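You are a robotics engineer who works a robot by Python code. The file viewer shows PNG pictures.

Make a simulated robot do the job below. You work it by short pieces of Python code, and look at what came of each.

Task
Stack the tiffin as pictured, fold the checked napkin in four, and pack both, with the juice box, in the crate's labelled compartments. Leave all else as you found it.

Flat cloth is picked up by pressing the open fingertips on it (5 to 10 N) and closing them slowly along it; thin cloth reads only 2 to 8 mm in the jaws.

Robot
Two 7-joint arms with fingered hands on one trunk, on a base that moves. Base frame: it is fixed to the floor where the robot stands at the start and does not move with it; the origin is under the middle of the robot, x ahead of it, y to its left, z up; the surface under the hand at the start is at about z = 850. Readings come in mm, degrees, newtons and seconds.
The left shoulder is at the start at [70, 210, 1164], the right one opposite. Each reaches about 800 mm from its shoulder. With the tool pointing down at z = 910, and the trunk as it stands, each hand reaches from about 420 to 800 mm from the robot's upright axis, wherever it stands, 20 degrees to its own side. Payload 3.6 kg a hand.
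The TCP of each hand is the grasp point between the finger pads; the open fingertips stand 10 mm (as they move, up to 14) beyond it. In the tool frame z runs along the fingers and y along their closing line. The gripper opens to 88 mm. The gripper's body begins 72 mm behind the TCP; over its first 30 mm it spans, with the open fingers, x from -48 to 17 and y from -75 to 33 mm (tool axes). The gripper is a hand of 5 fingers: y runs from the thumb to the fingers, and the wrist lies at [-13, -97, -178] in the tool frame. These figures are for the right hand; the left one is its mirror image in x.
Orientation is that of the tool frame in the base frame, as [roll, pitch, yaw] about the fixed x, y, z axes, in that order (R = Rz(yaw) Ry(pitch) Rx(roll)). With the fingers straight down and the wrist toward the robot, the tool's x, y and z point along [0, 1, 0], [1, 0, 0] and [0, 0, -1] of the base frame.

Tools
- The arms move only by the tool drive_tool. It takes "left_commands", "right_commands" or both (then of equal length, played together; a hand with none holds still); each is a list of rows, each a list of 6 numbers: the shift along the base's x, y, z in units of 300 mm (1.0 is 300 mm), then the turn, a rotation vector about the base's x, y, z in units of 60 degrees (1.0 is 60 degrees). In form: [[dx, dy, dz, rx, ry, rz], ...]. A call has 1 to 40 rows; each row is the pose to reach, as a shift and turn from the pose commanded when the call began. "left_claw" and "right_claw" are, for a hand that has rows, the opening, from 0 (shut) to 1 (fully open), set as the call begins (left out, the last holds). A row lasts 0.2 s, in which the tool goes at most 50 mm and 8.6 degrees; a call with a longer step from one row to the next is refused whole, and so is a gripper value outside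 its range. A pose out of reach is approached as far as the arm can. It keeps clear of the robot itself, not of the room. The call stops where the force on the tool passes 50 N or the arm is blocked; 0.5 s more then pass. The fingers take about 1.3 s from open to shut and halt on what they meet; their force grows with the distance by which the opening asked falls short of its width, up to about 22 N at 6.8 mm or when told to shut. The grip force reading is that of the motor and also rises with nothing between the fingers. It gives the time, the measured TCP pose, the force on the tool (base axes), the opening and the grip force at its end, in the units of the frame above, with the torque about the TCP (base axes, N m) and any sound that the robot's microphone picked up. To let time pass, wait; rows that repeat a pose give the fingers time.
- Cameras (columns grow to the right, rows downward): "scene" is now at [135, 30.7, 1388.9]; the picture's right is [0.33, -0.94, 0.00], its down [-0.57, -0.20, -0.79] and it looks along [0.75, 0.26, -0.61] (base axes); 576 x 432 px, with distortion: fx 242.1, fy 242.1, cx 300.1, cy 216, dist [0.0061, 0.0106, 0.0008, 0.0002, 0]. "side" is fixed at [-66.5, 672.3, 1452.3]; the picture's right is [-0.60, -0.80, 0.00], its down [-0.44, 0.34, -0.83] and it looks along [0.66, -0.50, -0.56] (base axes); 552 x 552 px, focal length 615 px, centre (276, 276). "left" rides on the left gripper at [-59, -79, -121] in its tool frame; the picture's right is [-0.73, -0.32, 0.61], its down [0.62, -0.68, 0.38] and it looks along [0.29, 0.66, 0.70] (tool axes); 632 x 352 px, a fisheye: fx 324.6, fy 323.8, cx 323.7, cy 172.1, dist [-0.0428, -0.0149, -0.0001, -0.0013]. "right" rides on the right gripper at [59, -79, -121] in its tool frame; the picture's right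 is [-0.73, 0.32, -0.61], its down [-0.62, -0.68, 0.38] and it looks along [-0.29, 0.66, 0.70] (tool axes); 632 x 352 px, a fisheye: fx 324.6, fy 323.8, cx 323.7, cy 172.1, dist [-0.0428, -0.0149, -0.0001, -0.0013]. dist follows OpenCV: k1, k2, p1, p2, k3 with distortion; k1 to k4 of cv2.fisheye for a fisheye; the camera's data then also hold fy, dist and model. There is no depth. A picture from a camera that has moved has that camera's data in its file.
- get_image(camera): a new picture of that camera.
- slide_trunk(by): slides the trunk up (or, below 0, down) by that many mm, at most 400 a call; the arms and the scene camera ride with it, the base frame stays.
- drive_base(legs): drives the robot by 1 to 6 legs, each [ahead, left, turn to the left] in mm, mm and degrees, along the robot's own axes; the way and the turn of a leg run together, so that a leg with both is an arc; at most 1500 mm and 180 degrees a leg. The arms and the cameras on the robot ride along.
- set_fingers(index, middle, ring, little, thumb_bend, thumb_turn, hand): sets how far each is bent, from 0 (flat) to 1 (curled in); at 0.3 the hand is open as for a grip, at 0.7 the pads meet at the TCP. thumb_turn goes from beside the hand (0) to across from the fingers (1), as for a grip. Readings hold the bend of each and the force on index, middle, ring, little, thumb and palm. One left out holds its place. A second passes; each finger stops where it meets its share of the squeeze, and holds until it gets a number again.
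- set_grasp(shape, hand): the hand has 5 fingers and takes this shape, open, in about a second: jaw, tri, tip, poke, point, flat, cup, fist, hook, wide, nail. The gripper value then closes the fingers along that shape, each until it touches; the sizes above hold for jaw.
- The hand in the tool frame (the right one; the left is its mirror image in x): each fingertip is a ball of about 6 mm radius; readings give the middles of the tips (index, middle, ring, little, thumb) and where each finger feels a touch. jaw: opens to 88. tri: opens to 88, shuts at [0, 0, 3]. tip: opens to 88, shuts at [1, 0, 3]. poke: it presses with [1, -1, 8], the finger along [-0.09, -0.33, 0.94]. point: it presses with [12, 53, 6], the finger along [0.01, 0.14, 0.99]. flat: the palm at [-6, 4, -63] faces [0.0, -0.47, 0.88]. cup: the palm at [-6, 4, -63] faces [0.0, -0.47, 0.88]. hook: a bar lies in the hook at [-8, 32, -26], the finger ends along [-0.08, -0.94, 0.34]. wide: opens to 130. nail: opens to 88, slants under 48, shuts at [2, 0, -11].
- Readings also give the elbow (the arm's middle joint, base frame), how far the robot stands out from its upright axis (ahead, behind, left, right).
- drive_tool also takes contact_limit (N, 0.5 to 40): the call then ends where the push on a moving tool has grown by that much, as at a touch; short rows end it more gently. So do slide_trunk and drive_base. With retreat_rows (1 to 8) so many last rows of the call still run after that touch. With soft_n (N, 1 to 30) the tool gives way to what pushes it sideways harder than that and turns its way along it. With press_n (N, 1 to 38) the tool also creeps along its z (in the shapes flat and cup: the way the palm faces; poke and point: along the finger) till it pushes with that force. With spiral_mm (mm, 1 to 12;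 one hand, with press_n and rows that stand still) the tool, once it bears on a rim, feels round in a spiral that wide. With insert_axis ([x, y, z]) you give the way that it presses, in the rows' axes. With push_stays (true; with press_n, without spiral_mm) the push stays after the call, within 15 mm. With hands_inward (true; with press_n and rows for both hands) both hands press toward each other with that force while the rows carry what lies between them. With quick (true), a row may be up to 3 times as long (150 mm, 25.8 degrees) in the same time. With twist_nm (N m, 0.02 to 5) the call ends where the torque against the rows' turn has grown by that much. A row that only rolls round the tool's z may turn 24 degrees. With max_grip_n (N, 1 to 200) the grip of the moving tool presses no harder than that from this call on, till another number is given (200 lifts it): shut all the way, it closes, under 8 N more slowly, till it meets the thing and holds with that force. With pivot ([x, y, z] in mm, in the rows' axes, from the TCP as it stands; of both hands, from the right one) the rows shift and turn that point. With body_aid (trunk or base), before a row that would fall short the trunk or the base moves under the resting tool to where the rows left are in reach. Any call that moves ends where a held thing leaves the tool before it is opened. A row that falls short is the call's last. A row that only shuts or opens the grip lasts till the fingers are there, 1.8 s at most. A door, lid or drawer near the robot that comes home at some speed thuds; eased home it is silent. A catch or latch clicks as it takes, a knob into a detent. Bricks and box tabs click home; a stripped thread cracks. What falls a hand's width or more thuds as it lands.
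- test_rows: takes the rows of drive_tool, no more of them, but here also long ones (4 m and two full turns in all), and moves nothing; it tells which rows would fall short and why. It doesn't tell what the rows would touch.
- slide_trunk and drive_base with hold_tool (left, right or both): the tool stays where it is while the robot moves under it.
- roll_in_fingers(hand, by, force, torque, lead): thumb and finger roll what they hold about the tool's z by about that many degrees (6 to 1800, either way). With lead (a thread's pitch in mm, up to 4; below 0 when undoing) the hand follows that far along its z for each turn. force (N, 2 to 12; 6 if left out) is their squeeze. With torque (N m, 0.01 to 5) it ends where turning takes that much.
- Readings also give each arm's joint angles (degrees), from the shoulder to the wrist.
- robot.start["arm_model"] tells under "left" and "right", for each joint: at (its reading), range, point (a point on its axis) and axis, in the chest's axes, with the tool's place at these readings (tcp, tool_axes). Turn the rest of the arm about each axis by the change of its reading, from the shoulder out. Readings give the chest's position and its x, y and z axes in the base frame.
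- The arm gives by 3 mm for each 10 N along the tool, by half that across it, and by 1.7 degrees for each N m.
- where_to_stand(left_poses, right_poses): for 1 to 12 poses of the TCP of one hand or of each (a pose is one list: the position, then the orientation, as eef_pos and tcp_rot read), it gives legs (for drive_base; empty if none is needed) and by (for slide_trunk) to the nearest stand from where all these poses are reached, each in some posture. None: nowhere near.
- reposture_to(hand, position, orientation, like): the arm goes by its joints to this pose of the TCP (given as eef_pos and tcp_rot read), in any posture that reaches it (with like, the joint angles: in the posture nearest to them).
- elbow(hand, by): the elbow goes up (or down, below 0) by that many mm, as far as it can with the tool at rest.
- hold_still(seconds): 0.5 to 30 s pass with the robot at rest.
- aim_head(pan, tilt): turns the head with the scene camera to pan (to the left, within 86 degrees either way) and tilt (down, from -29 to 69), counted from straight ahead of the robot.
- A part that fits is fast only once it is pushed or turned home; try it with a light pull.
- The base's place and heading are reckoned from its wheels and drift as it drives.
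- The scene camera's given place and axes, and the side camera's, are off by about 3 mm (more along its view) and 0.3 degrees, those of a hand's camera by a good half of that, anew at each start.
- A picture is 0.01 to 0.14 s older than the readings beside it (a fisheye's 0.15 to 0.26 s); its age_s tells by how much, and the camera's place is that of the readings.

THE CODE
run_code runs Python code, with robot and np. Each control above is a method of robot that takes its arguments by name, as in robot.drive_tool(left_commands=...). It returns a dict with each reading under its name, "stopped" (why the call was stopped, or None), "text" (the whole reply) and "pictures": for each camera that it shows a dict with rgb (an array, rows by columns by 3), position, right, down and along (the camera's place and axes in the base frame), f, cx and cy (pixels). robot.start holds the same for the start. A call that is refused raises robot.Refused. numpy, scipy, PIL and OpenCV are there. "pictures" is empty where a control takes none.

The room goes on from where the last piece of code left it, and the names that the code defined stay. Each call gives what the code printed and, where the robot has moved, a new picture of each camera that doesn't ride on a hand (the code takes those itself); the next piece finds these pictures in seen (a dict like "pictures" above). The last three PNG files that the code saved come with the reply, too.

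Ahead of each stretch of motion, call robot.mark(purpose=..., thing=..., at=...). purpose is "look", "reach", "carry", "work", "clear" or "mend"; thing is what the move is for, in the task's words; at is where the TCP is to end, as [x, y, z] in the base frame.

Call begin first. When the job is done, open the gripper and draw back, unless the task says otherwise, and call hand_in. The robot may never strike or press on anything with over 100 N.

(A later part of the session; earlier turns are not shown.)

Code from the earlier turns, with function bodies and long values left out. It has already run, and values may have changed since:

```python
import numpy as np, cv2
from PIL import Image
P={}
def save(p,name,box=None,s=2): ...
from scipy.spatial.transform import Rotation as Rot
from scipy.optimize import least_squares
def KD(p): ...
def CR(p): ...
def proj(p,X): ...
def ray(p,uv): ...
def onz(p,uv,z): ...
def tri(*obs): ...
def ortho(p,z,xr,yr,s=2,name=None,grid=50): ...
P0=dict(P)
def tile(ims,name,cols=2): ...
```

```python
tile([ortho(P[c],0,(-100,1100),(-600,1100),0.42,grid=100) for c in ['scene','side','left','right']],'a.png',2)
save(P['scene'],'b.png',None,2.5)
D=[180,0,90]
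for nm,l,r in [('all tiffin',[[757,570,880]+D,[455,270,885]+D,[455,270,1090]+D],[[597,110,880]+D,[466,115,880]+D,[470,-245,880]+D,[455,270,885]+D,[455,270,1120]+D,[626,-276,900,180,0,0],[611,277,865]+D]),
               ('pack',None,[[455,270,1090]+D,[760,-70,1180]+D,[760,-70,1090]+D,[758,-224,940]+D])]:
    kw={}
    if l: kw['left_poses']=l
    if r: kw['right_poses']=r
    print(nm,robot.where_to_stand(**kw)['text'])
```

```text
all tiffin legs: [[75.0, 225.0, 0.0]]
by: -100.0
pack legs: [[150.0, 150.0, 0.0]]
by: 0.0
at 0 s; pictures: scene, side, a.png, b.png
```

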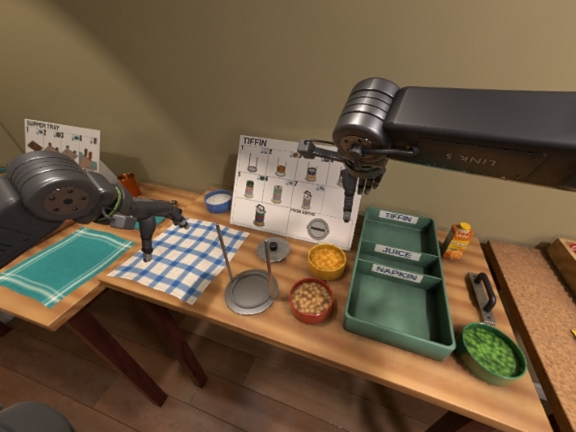

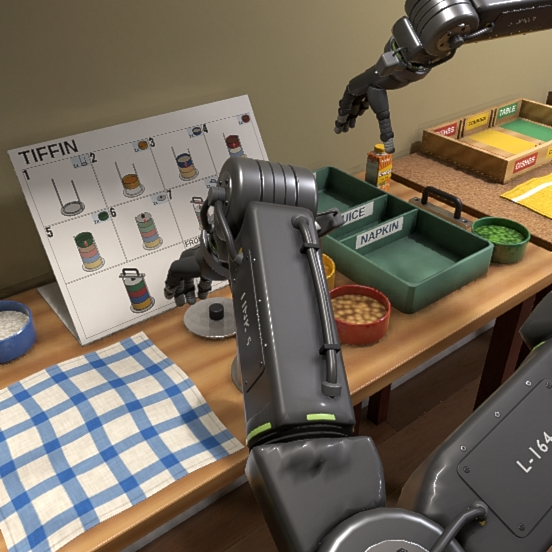

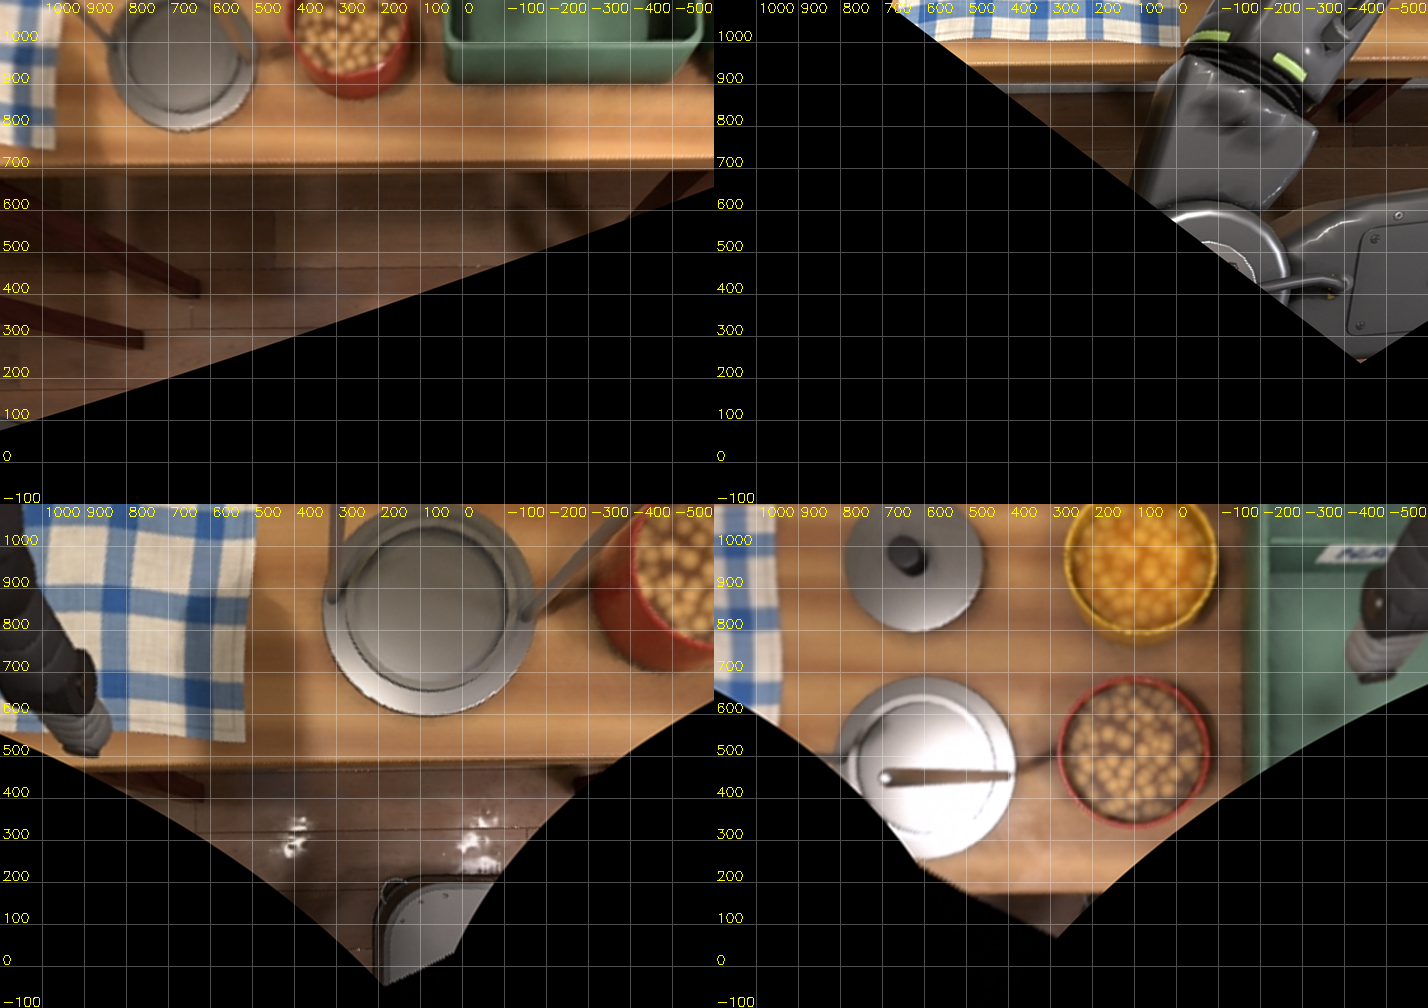

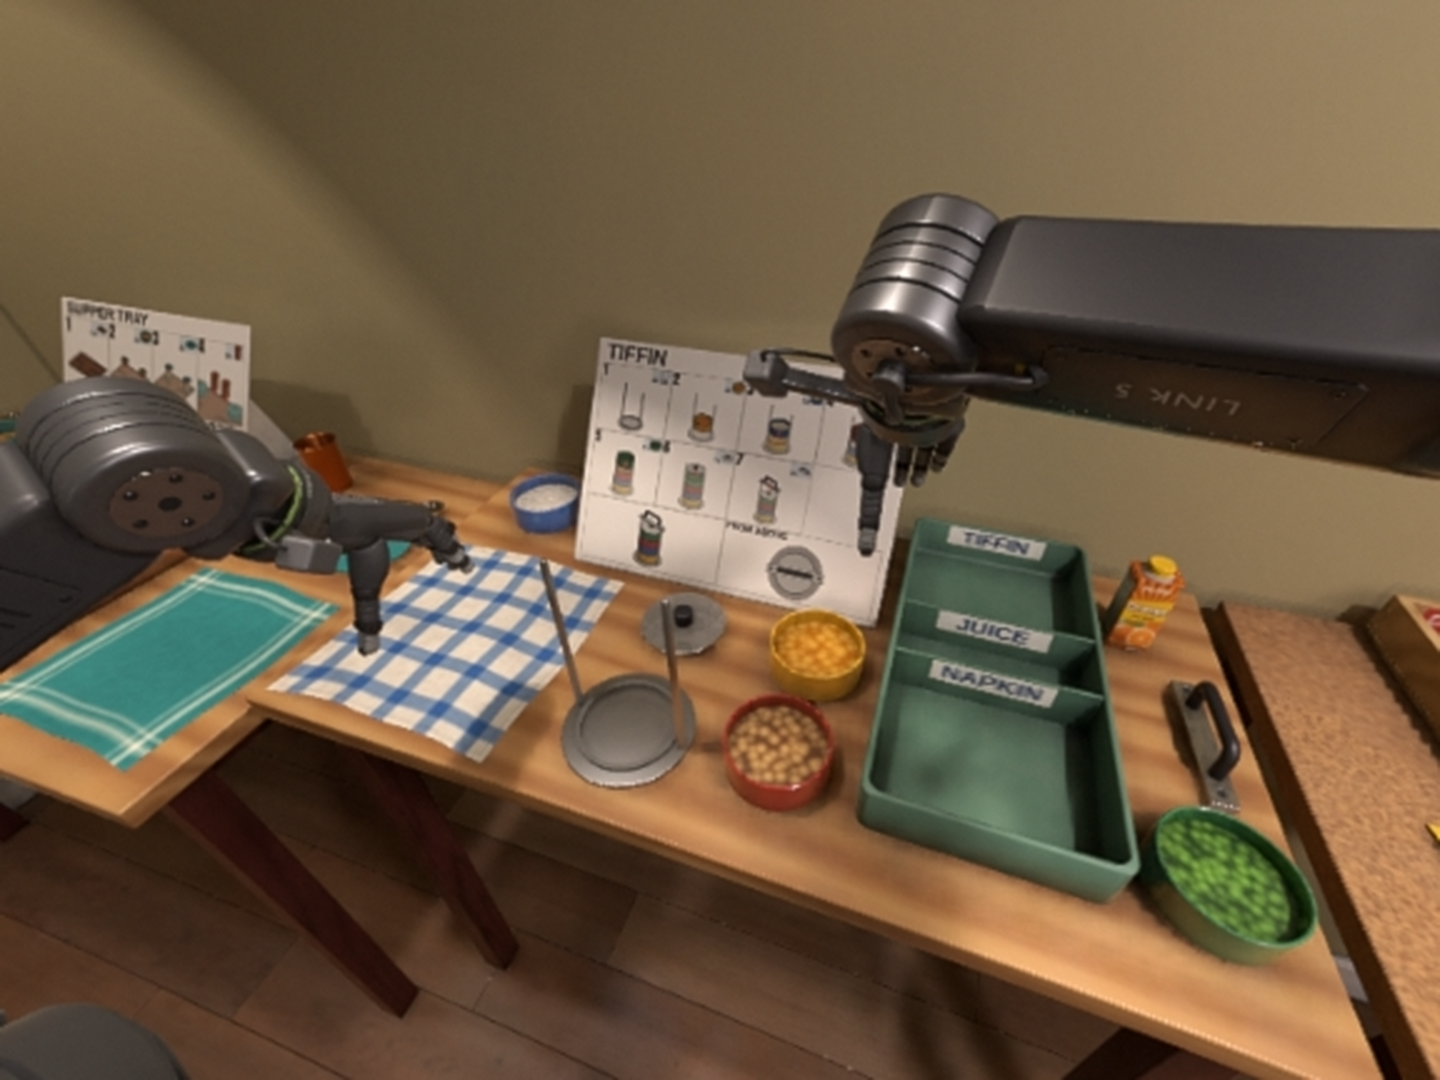

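```python
AM=robot.start['arm_model']
def rotm(ax,a):
    ax=np.array(ax,float); ax/=np.linalg.norm(ax); K=np.array([[0,-ax[2],ax[1]],[ax[2],0,-ax[0]],[-ax[1],ax[0],0]])
    return np.eye(3)+np.sin(a)*K+(1-np.cos(a))*K@K
def fk(h,q,full=False):
    m=AM[h]; R=np.eye(3); t=np.zeros(3); pts=[];axs=[]
    for i in range(7):
        p=np.array(m['point'][i]); pts.append(R@p+t); axs.append(R@np.array(m['axis'][i]))
        Ri=rotm(m['axis'][i],np.radians(q[i]-m['at'][i])); t=R@(p-Ri@p)+t; R=R@Ri
    T=R@np.array(m['tcp'])+t; Rt=R@np.array(m['tool_axes']).T
    return (T,Rt,np.array(pts),np.array(axs)) if full else (T,Rt)
def RM(rpy): return Rot.from_euler('xyz',rpy,degrees=True).as_matrix()
def ik(h,pos,R,q0,chest,it=150,center=0.3):
    rg=np.array(AM[h]['range']); q=np.array(q0,float); tgt=np.array(pos,float)-np.array(chest[:3])
    if len(chest)>3:
        Z=rotm([0,0,1],-np.radians(chest[3])); tgt=Z@tgt; R=Z@R
    for k in range(it):
        T,Rt,pts,axs=fk(h,q,True)
        e=np.r_[tgt-T,200*Rot.from_matrix(R@Rt.T).as_rotvec()]
        J=np.vstack([np.cross(axs,T-pts).T,200*axs.T])
        d1=np.maximum(q-rg[:,0],0.5); d2=np.maximum(rg[:,1]-q,0.5)
        g=np.exp(-d1/12)-np.exp(-d2/12)
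        w=np.ones(7)
        for _ in range(3):
            Jw=J*w; Ji=Jw.T@np.linalg.inv(Jw@Jw.T+25*np.eye(6))
            dq=w*(Ji@e)+ (w*((np.eye(7)-Ji@Jw)@(w*g))*center*0.3 if k<it-12 else 0)
            n=q+np.degrees(dq); bad=((n<rg[:,0])&(q<=rg[:,0]+1e-6))|((n>rg[:,1])&(q>=rg[:,1]-1e-6))
            if not bad.any(): break
            w[bad]=0
        s=min(1,0.25/max(abs(dq).max(),1e-9)); q=np.clip(q+np.degrees(dq*s),rg[:,0],rg[:,1])
    T,Rt,pts,axs=fk(h,q,True)
    err=np.linalg.norm(np.r_[tgt-T,200*Rot.from_matrix(R@Rt.T).as_rotvec()])
    mg=np.minimum(q-rg[:,0],rg[:,1]-q)
    el=pts[3] if len(chest)<4 else Z.T@pts[3]
    return q,err,mg.min(),int(mg.argmin())+1,el+np.array(chest[:3])
QN={'left':[10,30,20,90,20,-20,0],'right':[10,30,-20,90,-20,20,0]}
def yawR(y): return RM([180,0,90+y])
def show(h,lst,chest,q0=None):
    q=QN[h] if q0 is None else q0
    for nm,p,y in lst:
        q,e,m,j,el=ik(h,p,yawR(y) if np.isscalar(y) else y,q,chest,it=80)
        print(f'{h:5s} {nm:9s} err {e:5.1f} margin {m:4.0f} j{j} q',q.round(0),'elbow',el.round(0))
RL=[('yellow',[597,114,880],0),('above',[455,274,1110],-3),('frame',[455,274,885],-3),('red',[466,119,880],0),('green',[470,-241,880],0),('lid',[611,277,865],0),('handle',[626,-276,900],-90),('bar up',[455,270,1120],87)]
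LL=[('blue',[757,566,880],0),('above',[455,266,1110],-3),('frame',[455,266,925],-3)]
for ch in [(75,225,1164),(100,250,1164),(100,250,1264)]:
    print(ch); show('right',RL,ch); show('left',LL,ch)
```

```text
(75, 225, 1164)
right yellow    err   0.0 margin   12 j6 q [  85.   40. -104.  112.   42.  -69.   86.] elbow [ 395. -161. 1136.]
right above     err   0.0 margin   17 j6 q [ 148.    6. -113.  119.  101.  -64.  108.] elbow [ 314.    9. 1420.]
right frame     err   0.0 margin   13 j6 q [ 114.   -7. -128.  120.   60.  -68.  140.] elbow [ 424.   73. 1272.]
right red       err   0.0 margin    6 j4 q [ 107.   32. -134.  138.   36.  -73.  123.] elbow [ 408. -131. 1225.]
right green     err   0.0 margin   28 j4 q [  96.  104. -115.  116.   67.  -38.   22.] elbow [  97. -291. 1146.]
right lid       err   0.0 margin   18 j6 q [  95.    5. -119.   90.   54.  -63.  102.] elbow [ 450.   12. 1177.]
right handle    err   0.0 margin    4 j6 q [ 105.   51. -133.   73.   73.  -77.  116.] elbow [ 348. -214. 1197.]
right bar up    err   0.0 margin   32 j6 q [121.  29. -99. 112. 123. -49.  -9.] elbow [ 388. -110. 1304.]
left  blue      err   0.0 margin   15 j6 q [ 51.  31. -26.  59.  37. -66.   4.] elbow [ 370.  579. 1017.]
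left  above     err   0.0 margin   11 j4 q [ 147.   27. -116.  133.   92.  -64.   99.] elbow [ 307.  550. 1398.]
left  frame     err   0.0 margin    6 j4 q [ 120.   15. -131.  138.   50.  -66.  131.] elbow [ 412.  492. 1302.]
(100, 250, 1164)
right yellow    err   0.0 margin   11 j6 q [  83.   46. -103.  119.   39.  -70.   86.] elbow [ 398. -163. 1130.]
right above     err   0.0 margin   17 j6 q [ 151.   10. -112.  126.  101.  -64.  111.] elbow [ 327.   10. 1426.]
right frame     err   0.0 margin   11 j6 q [ 116.   -6. -129.  128.   58.  -70.  147.] elbow [ 447.   94. 1282.]
right red       err   2.3 margin    0 j4 q [ 104.   40. -133.  144.   32.  -76.  119.] elbow [ 415. -141. 1206.]
right green     err   0.0 margin   29 j4 q [  95.  109. -114.  115.   73.  -37.   12.] elbow [  94. -261. 1145.]
right lid       err   0.0 margin   17 j6 q [  98.    9. -122.   99.   52.  -64.  108.] elbow [ 474.   15. 1191.]
right handle    err   0.0 margin    4 j6 q [ 106.   58. -132.   77.   69.  -77.  115.] elbow [ 347. -211. 1195.]
right bar up    err   0.0 margin   24 j4 q [123.  34. -99. 120. 122. -49.  -7.] elbow [ 396. -112. 1306.]
left  blue      err   0.0 margin   13 j6 q [ 47.  35. -31.  72.  39. -68.  14.] elbow [ 375.  623. 1008.]
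left  above     err   0.0 margin   10 j4 q [ 149.   22. -113.  134.   95.  -64.  105.] elbow [ 328.  547. 1412.]
left  frame     err   0.0 margin    5 j4 q [ 123.    6. -130.  139.   54.  -66.  140.] elbow [ 434.  466. 1319.]
(100, 250, 1264)
right yellow    err   0.0 margin    2 j6 q [ 11.  14. -24. 109.   1. -79.  27.] elbow [250. -25. 974.]
right above     err  82.6 margin    0 j2 q [-21. -23. -54. 143. -57. -81.  12.] elbow [  85.  180. 1003.]
right frame     err   0.0 margin    4 j6 q [-18. -17. -36. 118. -41. -77.  25.] elbow [103. 146. 983.]
right red       err   0.0 margin    3 j6 q [-19.  -2. -14. 132. -13. -78.   9.] elbow [ 96.  57. 965.]
right green     err   0.0 margin   27 j6 q [-30.  46.  28. 105.  57. -54. -10.] elbow [  87. -192. 1075.]
right lid       err   0.0 margin    4 j6 q [ 18.  -7. -35.  88. -17. -77.  36.] elbow [284.  93. 984.]
right handle    err   0.0 margin   16 j6 q [ 51.  -4.  62.  67. -70. -65.  43.] elbow [ 415.   37. 1081.]
right bar up    err   0.0 margin   19 j4 q [ 91.  36. -84. 125.  92. -58.   4.] elbow [ 434. -117. 1271.]
left  blue      err   0.0 margin   23 j6 q [ 38.  23. -15.  60.  27. -58.   1.] elbow [ 368.  570. 1059.]
left  above     err   0.0 margin    4 j4 q [ 138.   13. -122.  140.   72.  -61.  126.] elbow [ 382.  502. 1481.]
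left  frame     err   0.0 margin    6 j6 q [ 101.    5. -136.  130.   36.  -75.  141.] elbow [ 473.  463. 1304.]
at 0 s; pictures: none, as the robot has not moved
```

```python
def wrap(q): return (np.array(q)+180)%360-180
def loop(h,pos,R,chest,n=70):
    tgt=np.array(pos,float)-np.array(chest[:3])
    Z=rotm([0,0,1],-np.radians(chest[3] if len(chest)>3 else 0)); tgt=Z@tgt; R=Z@R
    q=np.array(QN[h],float); rg=np.array(AM[h]['range'])
    def fix(q,it):
        for k in range(it):
            T,Rt,pts,axs=fk(h,q,True)
            e=np.r_[tgt-T,200*Rot.from_matrix(R@Rt.T).as_rotvec()]
            J=np.vstack([np.cross(axs,T-pts).T,200*axs.T])
            if np.linalg.norm(e)<0.5: break
            dq=J.T@np.linalg.solve(J@J.T+9*np.eye(6),e); q=q+np.degrees(dq*min(1,0.3/abs(dq).max())); q[3]=np.clip(q[3],12,165)
        return q,np.linalg.norm(e),J,pts
    q,e,J,pts=fix(q,60)
    if e>2: return []
    out=[];prev=None
    for k in range(n):
        v=np.linalg.svd(J)[2][-1]
        if prev is not None and v@prev<0: v=-v
        prev=v; q,e,J,pts=fix(q+v*12,4)
        best=None
        for sf in (0,1):
          for wf in (0,1):
            a=q.copy()
            if sf: a[0]+=180;a[1]=180-a[1];a[2]+=180
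            if wf: a[4]+=180;a[5]*=-1;a[6]+=180
            a=wrap(a); m=np.minimum(a-rg[:,0],rg[:,1]-a).min()
            if best is None or m>best[0]: best=(m,a)
        out.append((best[0],best[1],Z.T@pts[3]+chest[:3]))
    return out
def rep(h,lst,ch):
    for nm,p,y in lst:
        o=loop(h,p,yawR(y) if np.isscalar(y) else y,np.array(ch,float))
        f=[a for a in o if a[0]>3]
        if not f: print('  ',h,nm,'NONE', round(max([a[0] for a in o]),1) if o else 'far'); continue
        b=max(f,key=lambda a:a[0]); ez=[a[2][2] for a in f]
        print(f'   {h:5s} {nm:8s} n={len(f):2d} best {b[0]:3.0f} elbow',b[2].round(0),f'ez {min(ez):.0f}..{max(ez):.0f}',b[1].round(0))
RL=[('yellow',[597,114,880],0),('above',[455,274,1110],-4),('frame',[455,274,885],-4),('red',[466,119,880],0),('green',[470,-241,880],0),('lid',[611,277,865],0),('handle-',[626,-276,900],-90),('handle+',[626,-276,900],90)]
LL=[('blue',[757,566,880],10),('above',[455,266,1110],-4),('frame',[455,266,925],-4)]
import time;t0=time.time()
for ch in [(60,250,1300),(80,270,1350),(40,250,1230)]:
    print(ch); rep('right',RL,ch); rep('left',LL,ch)
print(time.time()-t0)
```

```text
(60, 250, 1300)
   right yellow   n=36 best  28 elbow [ 382. -115. 1216.] ez 1006..1289 [  74.   35. -114.   94.   28.  -53.   94.]
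   right above    n= 7 best  18 elbow [ 371.   55. 1488.] ez 1433..1545 [ 131.    1. -124.  126.   73.  -62.  130.]
   right frame    n= 5 best   8 elbow [ 431.   86. 1280.] ez 1000..1280 [  90.   -5. -139.  107.   40.  -70.  142.]
   right red      n=36 best  13 elbow [ 380. -127. 1235.] ez 994..1255 [  80.   36. -131.  120.   14.  -68.  118.]
   right green    n=39 best  50 elbow [ 157. -266. 1255.] ez 1010..1295 [ 18.  85. -61.  94.  51. -13.  37.]
   right lid      n=30 best  26 elbow [ 420.   38. 1204.] ez 1034..1249 [  74.    5. -119.   73.   38.  -55.  100.]
   right handle-  n=45 best  26 elbow [ 419.   -5. 1211.] ez 1108..1243 [  75.    3.  116.   44. -137.  -39.   68.]
   right handle+ NONE far
   left  blue     n=49 best  27 elbow [ 402.  553. 1196.] ez 1134..1208 [  71.   23. -115.   29.   91.  -25.   30.]
   left  above    n= 7 best  10 elbow [ 389.  529. 1447.] ez 1417..1549 [ 122.   18. -121.  134.   62.  -69.  119.]
   left  frame    n= 5 best  11 elbow [ 434.  487. 1301.] ez 1010..1325 [  94.    9. -136.  120.   31.  -70.  132.]
(80, 270, 1350)
   right yellow   n=37 best  31 elbow [ 383. -102. 1232.] ez 1049..1299 [  66.   36. -112.   91.   19.  -50.   96.]
   right above    n= 5 best  14 elbow [ 416.   75. 1499.] ez 1472..1557 [ 122.    1. -128.  130.   62.  -67.  140.]
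   right frame    n=12 best  14 elbow [ 105.  121. 1051.] ez 1042..1276 [-13.  -9. -33. 104. -35. -67.  36.]
   right red      n=38 best  20 elbow [  79.   66. 1050.] ez 1049..1262 [-18.  -1.  -9. 115.  -9. -61.   9.]
   right green    n=52 best  60 elbow [ 192. -241. 1288.] ez 1056..1313 [ 34.  81. -86.  84.  23.  -3.  66.]
   right lid      n=33 best  27 elbow [ 426.   47. 1218.] ez 1070..1269 [  67.    7. -119.   71.   29.  -54.  103.]
   right handle-  n=50 best  32 elbow [ 418.  -16. 1223.] ez 1158..1254 [  67.    9.  115.   34.   44.   39. -108.]
   right handle+ NONE far
   left  blue     n=48 best  24 elbow [ 414.  556. 1218.] ez 1166..1228 [  66.   19. -117.   26.   86.  -20.   37.]
   left  above    n= 7 best  11 elbow [ 428.  499. 1476.] ez 1445..1568 [ 117.    8. -125.  133.   55.  -70.  131.]
   left  frame    n=11 best  11 elbow [  97.  407. 1055.] ez 1043..1315 [-15. -11. -30. 113. -29. -70.  20.]
(40, 250, 1230)
   right yellow   n=26 best  27 elbow [ 369. -122. 1195.] ez 1003..1259 [  85.   36. -115.   99.   38.  -54.   89.]
   right above    n= 8 best  23 elbow [ 310.   38. 1462.] ez 1416..1503 [ 142.    4. -123.  121.   88.  -57.  116.]
   right frame    n= 4 best  11 elbow [ 408.   82. 1283.] ez 1231..1306 [ 104.   -5. -136.  113.   49.  -65.  140.]
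   right red      n= 8 best  14 elbow [ 363. -134. 1225.] ez 1125..1249 [  93.   38. -132.  127.   25.  -67.  115.]
   right green    n=51 best  44 elbow [ 128. -269. 1216.] ez 980..1331 [ 62.  91. -95. 100.  67. -22.  24.]
   right lid      n=20 best  24 elbow [ 414.   37. 1198.] ez 980..1238 [  87.    5. -123.   78.   49.  -55.   99.]
   right handle-  n=35 best  26 elbow [ 411.   -2. 1194.] ez 1068..1221 [  86.    3.  121.   47.   33.   42. -114.]
   right handle+ NONE far
   left  blue     n=49 best  33 elbow [ 387.  570. 1164.] ez 1082..1189 [  78.   26. -110.   35.   85.  -33.   31.]
   left  above    n= 8 best  15 elbow [ 332.  543. 1424.] ez 1368..1511 [ 133.   21. -119.  129.   77.  -64.  106.]
   left  frame    n= 5 best  12 elbow [ 404.  489. 1309.] ez 1253..1354 [ 108.   10. -135.  124.   42.  -64.  130.]
5.5429418087005615
at 0 s; pictures: none, as the robot has not moved
```

```python
tile([ortho(P[c],893,(690,830),(500,640),3,grid=20) for c in ['scene','side']]+[ortho(P[c],893,(400,540),(-320,-180),3,grid=20) for c in ['scene','side']],'a.png',2)
RL=[('yellow',[597,114,880],0),('above',[455,274,1095],0),('frame',[455,274,885],0),('red',[466,119,880],0),('handle-',[626,-276,900],-90),('bar',[455,274,1120],-4)]
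LL=[('blue',[762,566,880],8),('above',[455,266,1095],-8),('frame',[455,266,925],-8)]
for ch in [(0,260,1200),(10,280,1230),(30,260,1250)]:
    print(ch); rep('right',RL,ch); rep('left',LL,ch)
```

```text
(0, 260, 1200)
   right yellow   n=25 best  30 elbow [ 334. -105. 1182.] ez 992..1259 [  89.   35. -114.   92.   47.  -51.   80.]
   right above    n= 8 best  21 elbow [ 274.   28. 1428.] ez 1356..1471 [ 141.    8. -126.  116.   89.  -53.  103.]
   right frame    n= 6 best  15 elbow [ 372.   30. 1242.] ez 1185..1310 [ 101.    8. -128.  111.   47.  -66.  122.]
   right red      n=12 best  19 elbow [ 315. -135. 1214.] ez 1084..1261 [  97.   41. -128.  123.   33.  -62.  105.]
   right handle- NONE far
   right bar      n= 8 best  20 elbow [ 256.   35. 1443.] ez 1378..1478 [ 145.    7. -127.  113.   96.  -54.  102.]
   left blue NONE far
   left  above    n= 8 best  22 elbow [ 295.  551. 1391.] ez 1309..1466 [ 133.   20. -119.  120.   80.  -59.   94.]
   left  frame    n= 7 best  20 elbow [ 360.  529. 1274.] ez 1187..1344 [ 107.   16. -127.  119.   47.  -61.  113.]
(10, 280, 1230)
   right yellow   n=33 best  32 elbow [ 335.  -98. 1195.] ez 966..1268 [  85.   37. -115.   92.   42.  -49.   82.]
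   right above    n= 7 best  20 elbow [ 313.   13. 1421.] ez 1367..1491 [ 132.   15. -122.  121. -103.   61.  -72.]
   right frame    n= 5 best  13 elbow [ 383.   35. 1247.] ez 1191..1295 [  97.   10. -130.  113. -139.   68.  -56.]
   right red      n=19 best  18 elbow [ 313. -130. 1221.] ez 1058..1265 [  92.   44. -129.  122.   26.  -61.  106.]
   right handle- NONE far
   right bar      n= 7 best  20 elbow [ 279.   39. 1462.] ez 1389..1501 [ 142.   10. -127.  120.   88.  -55.  109.]
   left blue NONE far
   left  above    n= 8 best  23 elbow [ 309.  534. 1429.] ez 1346..1493 [ 133.   13. -124.  121.   77.  -54.  103.]
   left  frame    n= 7 best  17 elbow [ 380.  528. 1275.] ez 1187..1346 [ 101.   12. -127.  116. -136.   64.  -64.]
(30, 260, 1250)
   right yellow   n=36 best  30 elbow [ 360. -108. 1207.] ez 970..1270 [  84.   35. -117.   94.   37.  -50.   89.]
   right above    n= 7 best  21 elbow [ 336.   25. 1444.] ez 1389..1507 [ 132.    9. -123.  123.   76.  -60.  116.]
   right frame    n= 5 best  13 elbow [ 405.   52. 1262.] ez 1208..1307 [  96.    3. -133.  111.   41.  -68.  131.]
   right red      n=17 best  15 elbow [ 340. -139. 1215.] ez 1075..1259 [  86.   42. -127.  123.   22.  -66.  109.]
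   right handle-  n=45 best  31 elbow [ 390.  -20. 1180.] ez 1106..1207 [  79.    8.  114.   34.   40.   48. -111.]
   right bar      n= 8 best  20 elbow [ 299.   49. 1483.] ez 1410..1519 [ 142.    4. -127.  121.   86.  -54.  116.]
   left blue NONE far
   left  above    n= 8 best  17 elbow [ 348.  550. 1410.] ez 1351..1510 [ 125.   20. -119.  127.   68.  -64.  106.]
   left  frame    n= 6 best  14 elbow [ 400.  506. 1298.] ez 1214..1345 [ 103.   11. -133.  120.   38.  -63.  124.]
at 0 s; pictures: a.png
```

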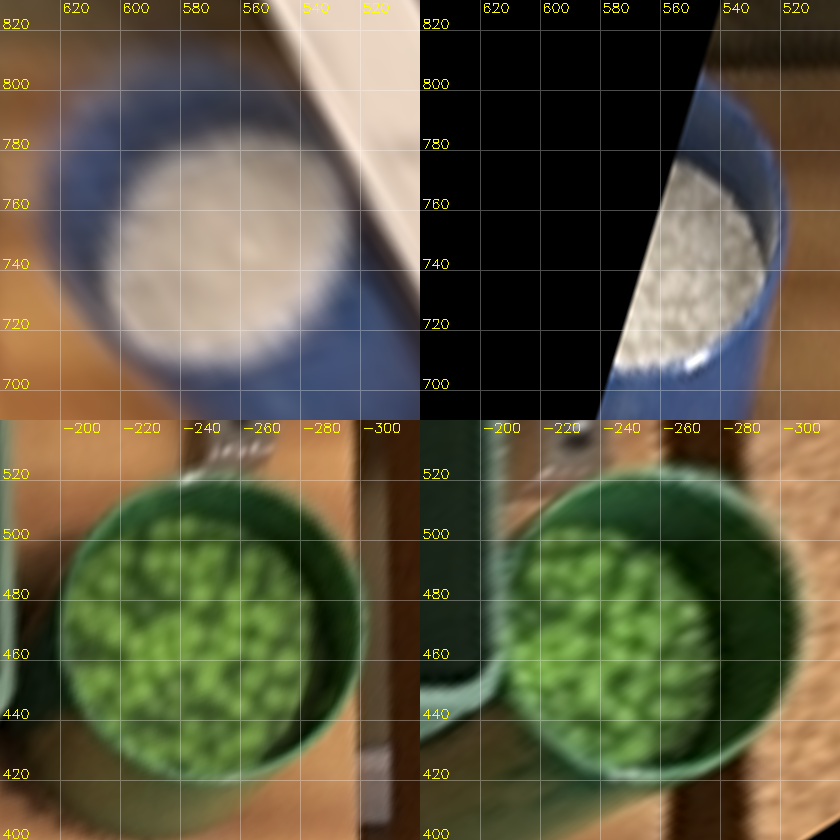

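```python
S={'r':robot.start}
def upd(r):
    if 'left_eef_pos' in r: S['r']=r
    return r
def pose(h):
    r=S['r']; return np.array(r[h+'_eef_pos'],float),RM(r[h+'_tcp_rot'])
def chest():
    r=S['r']; return np.r_[r['chest position'],r['robot x, y, heading'][2]]
def brief(r,hs=('left','right')):
    upd(r); print('t',r['t'],'stopped',r['stopped'],'base',r['robot x, y, heading'],'chest',r['chest position'])
    for h in hs:
        print(' ',h,'pos',r[h+'_eef_pos'],'rot',r[h+'_tcp_rot'],'F',r[h+'_contact_force'],'M',r[h+'_moment'],'w',r[h+'_gripper_width'],'gf',r[h+'_grip_force'],'ff',r[h+'_finger forces'])
        print('     q',r[h+'_joint angles'],'elbow',r[h+'_elbow'])
    ex=[l for l in r['text'].split('\n') if not any(l.startswith(k) for k in ('t:','left_','right_','trunk travel','robot x','stands out','chest ','head pan'))]
    if ex: print('  >>',' | '.join(ex))
    return r
def pic(c):
    r=robot.get_image(camera=c); return r['pictures'][c]
robot.mark(purpose='reach',thing='yellow tin',at=[598,112,878])
brief(robot.slide_trunk(by=60))
r=brief(robot.drive_base(legs=[[55,250,0]]))
print(r['text'])
P1={c:pic(c) for c in ['scene','side','left','right']}
save(P1['right'],'r.png');save(P1['left'],'l.png')
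```

```text
t 1.4 stopped None base [0.6, -0.1, 0.1] chest [2.2, 1.9, 1224.7]
  left pos [387.6, 397.1, 1109.0] rot [-179.8, 0.0, 89.9] F [0.9, -0.2, 0.2] M [0.01, -0.06, -0.01] w 87.7 gf 0.1 ff [0.0, 0.0, 0.0, 0.0, 0.0, 0.1]
     q [-39.3, 73.8, 61.4, 130.8, 76.9, -80.9, 26.6] elbow [42.4, 510.0, 1171.8]
  right pos [530.7, 59.2, 1187.1] rot [-179.9, 0.0, 90.0] F [0.1, 0.2, 1.2] M [0.02, 0.01, 0.02] w 87.3 gf 0.0 ff [0.0, 0.1, 0.0, 0.0, 0.0, 0.1]
     q [117.5, 10.0, -97.4, 90.0, -99.5, 81.0, -98.6] elbow [343.2, -233.7, 1363.0]
t 3.8 stopped None base [51.7, 251.8, 0.4] chest [57.7, 254.2, 1224.3]
  left pos [438.8, 654.1, 1109.2] rot [-179.8, 0.2, 90.4] F [-1.1, 0.7, -0.1] M [0.0, -0.01, -0.02] w 87.7 gf 0.1 ff [0.0, 0.0, 0.0, 0.0, 0.1, 0.0]
     q [-39.3, 73.7, 61.5, 130.8, 77.0, -81.0, 26.6] elbow [95.0, 764.5, 1169.3]
  right pos [586.0, 315.7, 1187.4] rot [-179.8, 0.2, 90.5] F [-0.3, 0.4, -0.8] M [-0.03, -0.04, -0.02] w 87.3 gf 0.0 ff [0.0, 0.0, 0.1, 0.0, 0.1, 0.1]
     q [117.5, 9.9, -97.4, 90.0, -99.4, 81.1, -98.7] elbow [400.1, 18.2, 1364.8]
t: 3.8
left_eef_pos: [438.8, 654.1, 1109.2]
left_tcp_rot: [-179.8, 0.2, 90.4]
left_contact_force: [-1.1, 0.7, -0.1]
left_moment: [0.0, -0.01, -0.02]
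left_gripper_width: 87.7
left_grip_force: 0.1
left_shape: jaw
left_bend: [0.3, 0.3, 0.3, 0.3, 0.3, 0.97]
left_finger forces: [0.0, 0.0, 0.0, 0.0, 0.1, 0.0]
left_fingertips: [[-4.9, 49.8, 2.5], [8.4, 50.5, 3.2], [22.9, 50.3, 0.1], [36.4, 48.2, -15.7], [0.3, -49.7, 0.2]]
left_joint angles: [-39.3, 73.7, 61.5, 130.8, 77.0, -81.0, 26.6]
left_elbow: [95.0, 764.5, 1169.3]
right_eef_pos: [586.0, 315.7, 1187.4]
right_tcp_rot: [-179.8, 0.2, 90.5]
right_contact_force: [-0.3, 0.4, -0.8]
right_moment: [-0.03, -0.04, -0.02]
right_gripper_width: 87.3
right_grip_force: 0.0
right_shape: jaw
right_bend: [0.3, 0.3, 0.3, 0.3, 0.3, 0.97]
right_finger forces: [0.0, 0.0, 0.1, 0.0, 0.1, 0.1]
right_fingertips: [[5.0, 48.7, 2.0], [-9.6, 50.6, 3.2], [-23.3, 50.0, -0.6], [-36.5, 48.7, -15.9], [-0.1, -50.2, 1.0]]
right_joint angles: [117.5, 9.9, -97.4, 90.0, -99.4, 81.1, -98.7]
right_elbow: [400.1, 18.2, 1364.8]
trunk travel left (down, up): [-761.0, 179.0]
robot x, y, heading: [51.7, 251.8, 0.4]
stands out: [595.0, 267.0, 583.0, 290.0]
chest position: [57.7, 254.2, 1224.3]
chest axes: [[1.0, 0.0071, -0.0023], [-0.0071, 1.0, -0.0028], [0.0023, 0.0028, 1.0]]
head pan, tilt: [19.1, 37.3]
at 4 s; pictures: scene, side, r.png, l.png
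```

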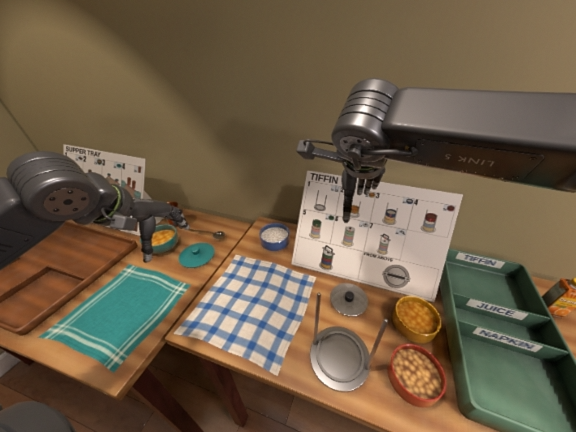

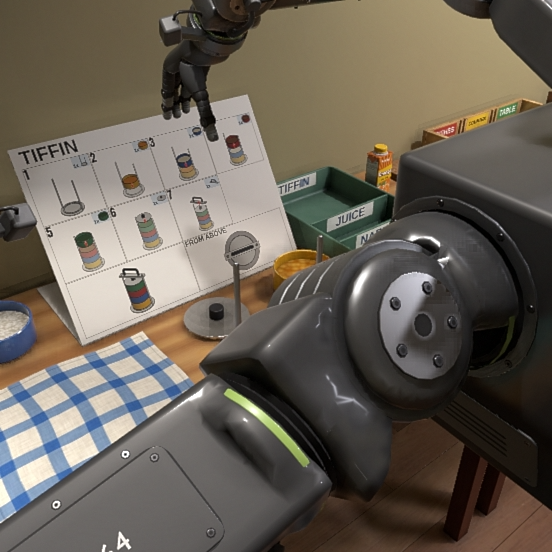

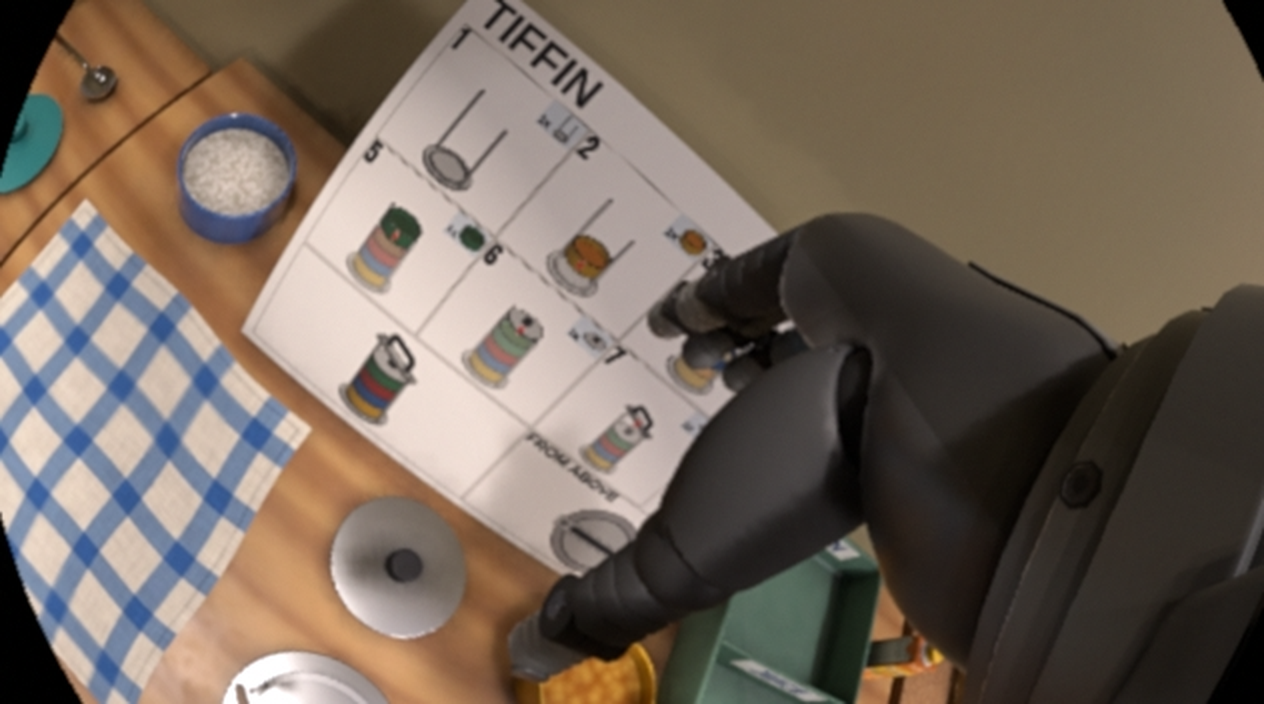

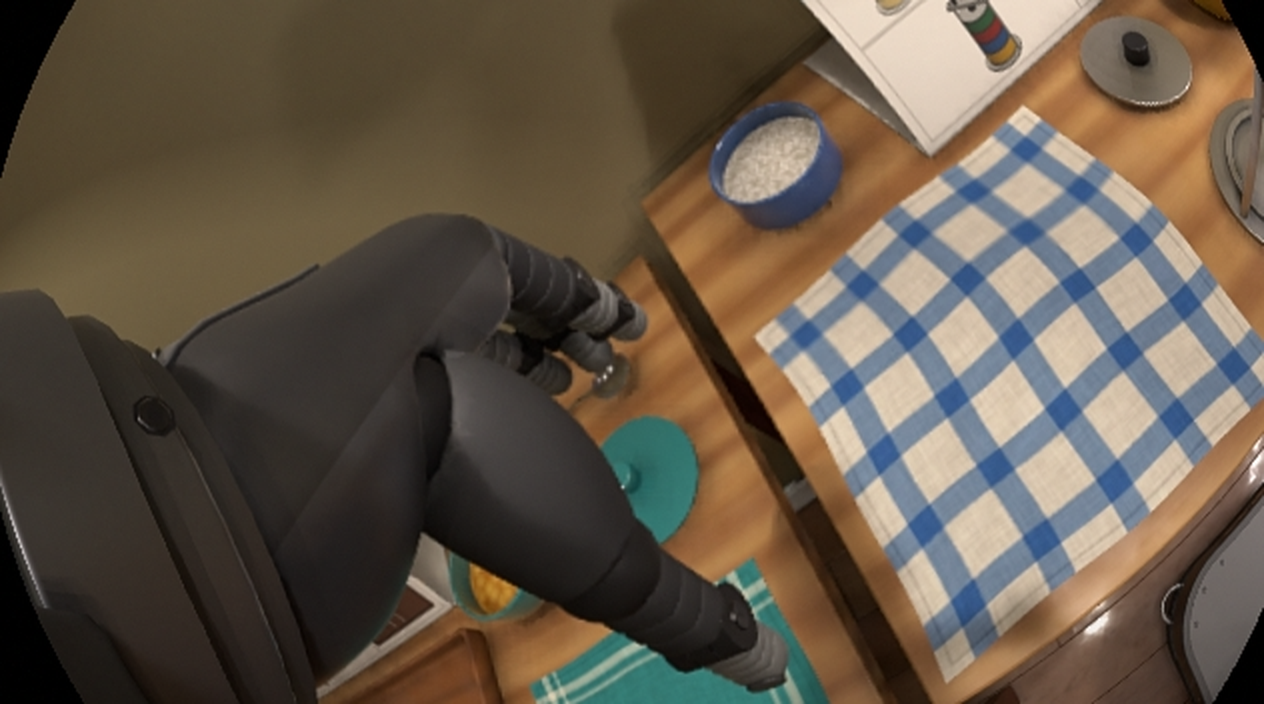

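```python
def sample(p,X):
    uv=proj(p,X.reshape(-1,3)).astype(np.float32)
    im=p['rgb'].astype(np.float32)
    v=cv2.remap(im,uv[:,0].reshape(X.shape[:-1]),uv[:,1].reshape(X.shape[:-1]),cv2.INTER_CUBIC)
    H,W=im.shape[:2]; ok=((uv[:,0]>1)&(uv[:,0]<W-2)&(uv[:,1]>1)&(uv[:,1]<H-2)).reshape(X.shape[:-1])
    return v,ok
def circ_img(p,c,z,r,half=70,s=3,extra=()):
    xr=(c[0]-half,c[0]+half); yr=(c[1]-half,c[1]+half)
    im=ortho(p,z,xr,yr,s,grid=0)
    for rr in (r,)+tuple(extra):
        for a in np.arange(0,360,6):
            cv2.circle(im,(int(round((half+rr*np.cos(np.radians(a)))*s)),int(round((half+rr*np.sin(np.radians(a)))*s))),1,(0,255,255),-1)
    cv2.drawMarker(im,(int(half*s),int(half*s)),(0,255,255),0,10)
    cv2.putText(im,f'{c[0]:.1f},{c[1]:.1f} z{z:.0f}',(2,12),0,0.45,(255,255,255),1)
    return im
def fitcirc(p,c,z,r,w=6,fixr=True,angs=(0,360)):
    c=np.array(c,float)
    for it,ww in enumerate([w,w*0.6,2.0]):
        a=np.radians(np.arange(angs[0],angs[1],3.)); d=np.arange(-ww,ww+.01,0.25)
        X=np.stack([c[0]+np.cos(a)[:,None]*(r+d),c[1]+np.sin(a)[:,None]*(r+d),np.full((len(a),len(d)),float(z))],-1)
        v,ok=sample(p,X); g=np.linalg.norm(np.gradient(v,axis=1),axis=2); k=g.argmax(1); good=ok.all(1)&(k>0)&(k<len(d)-1)
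        pts=X[np.arange(len(a)),k][good][:,:2]
        f=(lambda x:np.hypot(*(pts-x[:2]).T)-(r if fixr else x[2]))
        s=least_squares(f,np.r_[c,r],loss='cauchy',f_scale=0.5); c=s.x[:2]; r=r if fixr else s.x[2]
    return c.round(1),round(r,1),int((abs(s.fun)<0.7).sum())
ims=[]
for nm,c,z,r,cams in [('blue',(756,569),893,51.5,['scene','left','right']),('lid',(611,277),855,51.5,['scene','left','right']),('yel',(598,108),893,51.5,['scene']),('red',(466,112),893,51.5,['scene']),('frame',(455,270),855,68,['scene'])]:
    for k in cams:
        ims.append(circ_img(P1[k],c,z,r,half=75,s=2.4)); print(nm,k,fitcirc(P1[k],c,z,r,9,False))
for k in ['scene','side','left','right']: print('lid0',k,fitcirc(P0[k],(611,277),855,51.5,9,False),'frame0',fitcirc(P0[k],(455,270),855,68,9,False))
tile(ims,'a.png',3)
```

```text
blue scene (array([757.8, 579.8]), np.float64(51.1), 43)
blue left (array([758.7, 574.5]), np.float64(51.5), 62)
blue right (array([759.5, 574. ]), np.float64(50.7), 56)
lid scene (array([610.7, 289.6]), np.float64(52.2), 64)
lid left (array([611.8, 279.8]), np.float64(52.6), 96)
lid right (array([611.8, 282.3]), np.float64(51.9), 74)
yel scene (array([597.8, 120.6]), np.float64(52.2), 78)
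red scene (array([465.8, 113.1]), np.float64(54.0), 38)
frame scene (array([454.7, 273.8]), np.float64(62.4), 40)
lid0 scene (array([612.7, 284.5]), np.float64(52.2), 62) frame0 (array([455.9, 275.7]), np.float64(68.8), 63)
lid0 side (array([612.6, 276.1]), np.float64(52.3), 74) frame0 (array([453.9, 271.6]), np.float64(69.8), 48)
lid0 left (array([612. , 277.4]), np.float64(53.0), 79) frame0 (array([455.7, 269.2]), np.float64(68.8), 97)
lid0 right (array([613., 278.]), np.float64(52.3), 73) frame0 (array([457.9, 270.6]), np.float64(68.6), 63)
at 4 s; pictures: a.png
```

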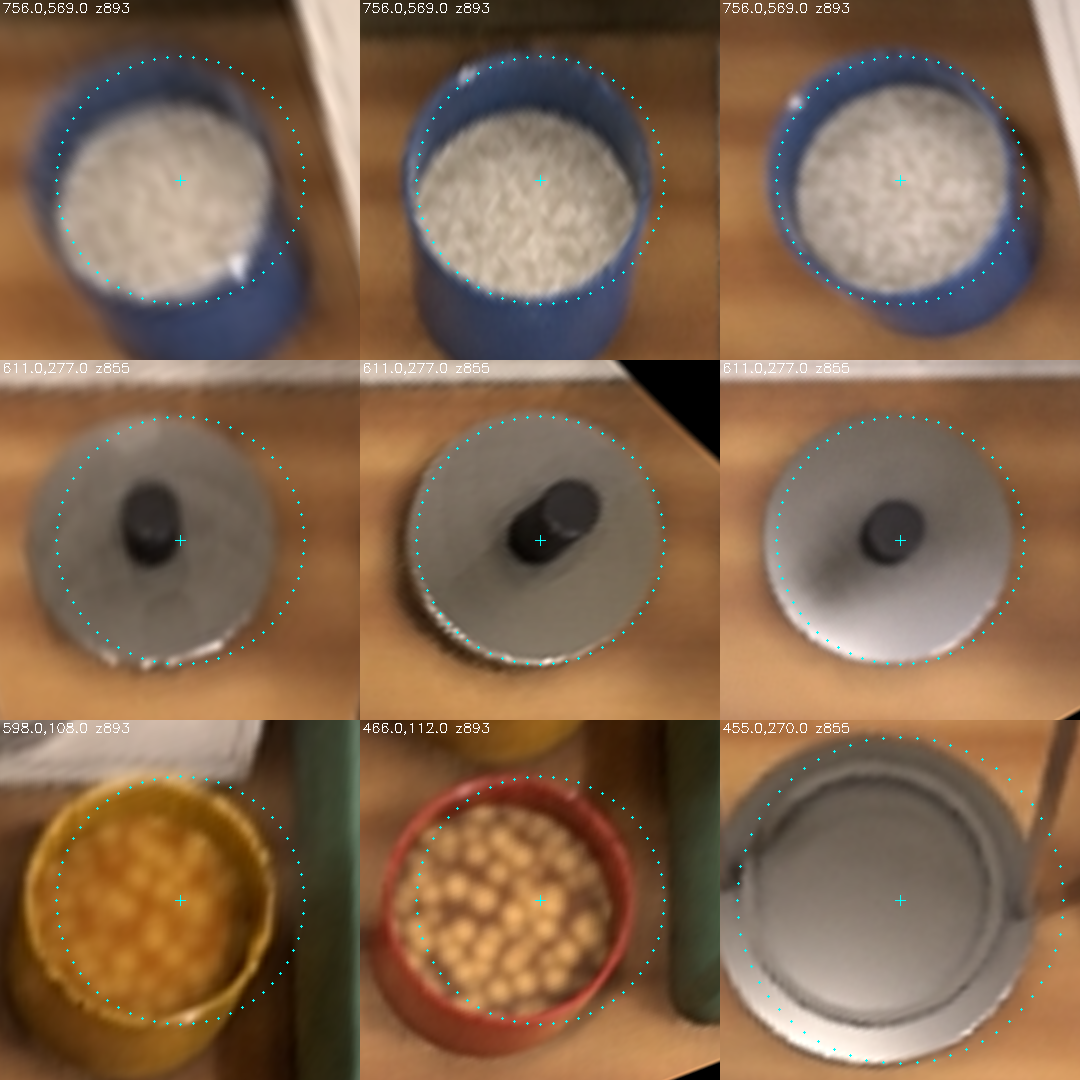

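```python
from scipy.spatial.transform import Slerp
def path(h,wps,step=40,rstep=7,blend=50,n=None,ease=True,p0=None):
    """wps: list of (pos, R or yaw or None). Rounded polyline, eased. returns list of (pos,R)"""
    p,R=pose(h) if p0 is None else p0; Ps=[p];Rs=[R]
    for w,o in wps:
        Ps.append(np.array(w,float)); Rs.append(Rs[-1] if o is None else (yawR(o) if np.isscalar(o) else o))
    Ps=np.array(Ps); L=np.linalg.norm(np.diff(Ps,axis=0),axis=1)
    A=np.array([np.degrees(Rot.from_matrix(Rs[i+1]@Rs[i].T).magnitude()) for i in range(len(L))])
    C=np.maximum(np.maximum(L/step,A/rstep),1e-3); cs=np.r_[0,np.cumsum(C)]
    sl=Slerp(cs,Rot.from_matrix(np.array(Rs)))
    def lin(s): return np.array([np.interp(s,cs,Ps[:,k]) for k in range(3)])
    def at(s):
        for i in range(1,len(Ps)-1):
            b=min(blend/step,C[i-1]/2,C[i]/2)
            if b>0 and abs(s-cs[i])<b:
                u=(s-cs[i]+b)/(2*b); return (1-u)**2*lin(cs[i]-b)+2*u*(1-u)*Ps[i]+u*u*lin(cs[i]+b)
        return lin(s)
    T=cs[-1]
    N=n or int(np.ceil(T+(2 if ease else 0)))
    k=np.arange(N)+0.5; w=np.minimum(1,np.minimum(k,N-k)/2) if ease else np.ones(N)
    s=np.minimum(np.cumsum(w)/w.sum()*T,T)
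    return [(at(x),sl(x).as_matrix()) for x in s]
def rows(h,pl):
    p,R=pose(h)
    return [list((a-p)/300)+list(np.degrees(Rot.from_matrix(b@R.T).as_rotvec())/60) for a,b in pl]
def go(h,wps,claw=None,step=40,rstep=7,blend=50,ease=True,hold=0,test=False,show=True,**kw):
    pl=path(h,wps,step,rstep,blend,ease=ease); pl=pl+[pl[-1]]*hold
    a={h+'_commands':rows(h,pl)}
    if test: t=robot.test_rows(**a)['text']; print(t); return t
    if claw is not None: a[h+'_claw']=claw
    r=robot.drive_tool(**a,**kw)
    return brief(r,(h,)) if show else upd(r)
def go2(wl,wr,lc=None,rc=None,step=40,rstep=7,blend=50,hold=0,test=False,ease=True,**kw):
    n=max(len(path('left',wl,step,rstep,blend,ease=ease)),len(path('right',wr,step,rstep,blend,ease=ease)))
    a={}
    for h,w in (('left',wl),('right',wr)):
        pl=path(h,w,step,rstep,blend,n=n,ease=ease); a[h+'_commands']=rows(h,pl+[pl[-1]]*hold)
    if test: t=robot.test_rows(**a)['text']; print(t); return t
    if lc is not None: a['left_claw']=lc
    if rc is not None: a['right_claw']=rc
    return brief(robot.drive_tool(**a,**kw))
W=[([597,130,1040],0),([597,117.5,945],0)]
go('right',W,test=True)
go('right',W+[([597,117.5,878],0),([597,117.5,950],0),([490,200,1100],-4),([455,279.5,1100],-4),([455,279.5,885],-4)],test=True)
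```

```text
every row is in reach
right fingertips at the last pose, as now bent (base frame): [[644.0, 119.0, 944.0], [645.0, 105.0, 943.0], [645.0, 91.0, 946.0], [643.0, 78.0, 962.0], [545.0, 114.0, 945.0]]
every row is in reach
right fingertips at the last pose, as now bent (base frame): [[502.0, 278.0, 884.0], [502.0, 264.0, 883.0], [501.0, 250.0, 886.0], [498.0, 237.0, 902.0], [403.0, 280.0, 885.0]]
at 4 s; pictures: scene, side
```

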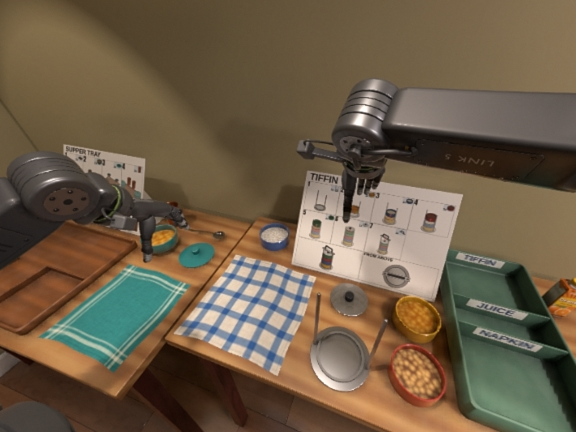

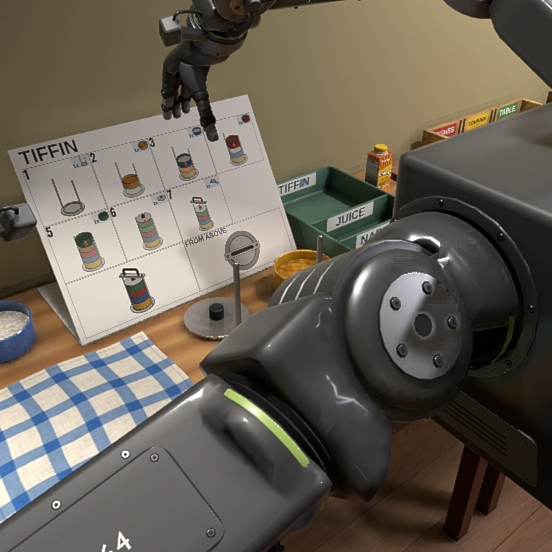

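```python
robot.mark(purpose='reach',thing='yellow tin',at=[597,117.5,878])
r=upd(robot.set_grasp(shape='wide',hand='right')); print(r['right_fingertips'],r['right_gripper_width'],r['right_bend'])
r=go('right',W)
p=pic('right'); save(p,'r.png')
print(fitcirc(p,(597,113),893,51.5,6,False))
Image.fromarray(circ_img(p,(597,113),893,51.5,s=4)).save('a.png')
```

```text
[[5.3, 70.0, -11.0], [-8.4, 68.2, -8.1], [-23.0, 70.3, -12.4], [-37.1, 61.4, -26.9], [-0.4, -71.2, -12.4]] 127.3 [0.13, 0.17, 0.13, 0.07, 0.0, 1.0]
t 8.1 stopped None base [51.7, 251.7, 0.4] chest [57.8, 252.0, 1224.1]
  right pos [597.6, 119.3, 945.7] rot [-179.9, 0.0, 90.0] F [0.0, -0.6, 0.5] M [-0.01, 0.0, -0.02] w 130.0 gf 0.0 ff [0.1, 0.0, 0.0, 0.0, 0.0, 0.1]
     q [100.2, 38.9, -121.7, 110.3, -133.4, 57.2, -88.5] elbow [379.8, -130.2, 1252.1]
  >> right joints allow a turn about the tool's z of: [100.0, -40.0]
(array([601.7, 112.2]), np.float64(50.7), 69)
at 8 s; pictures: scene, side, r.png, a.png
```

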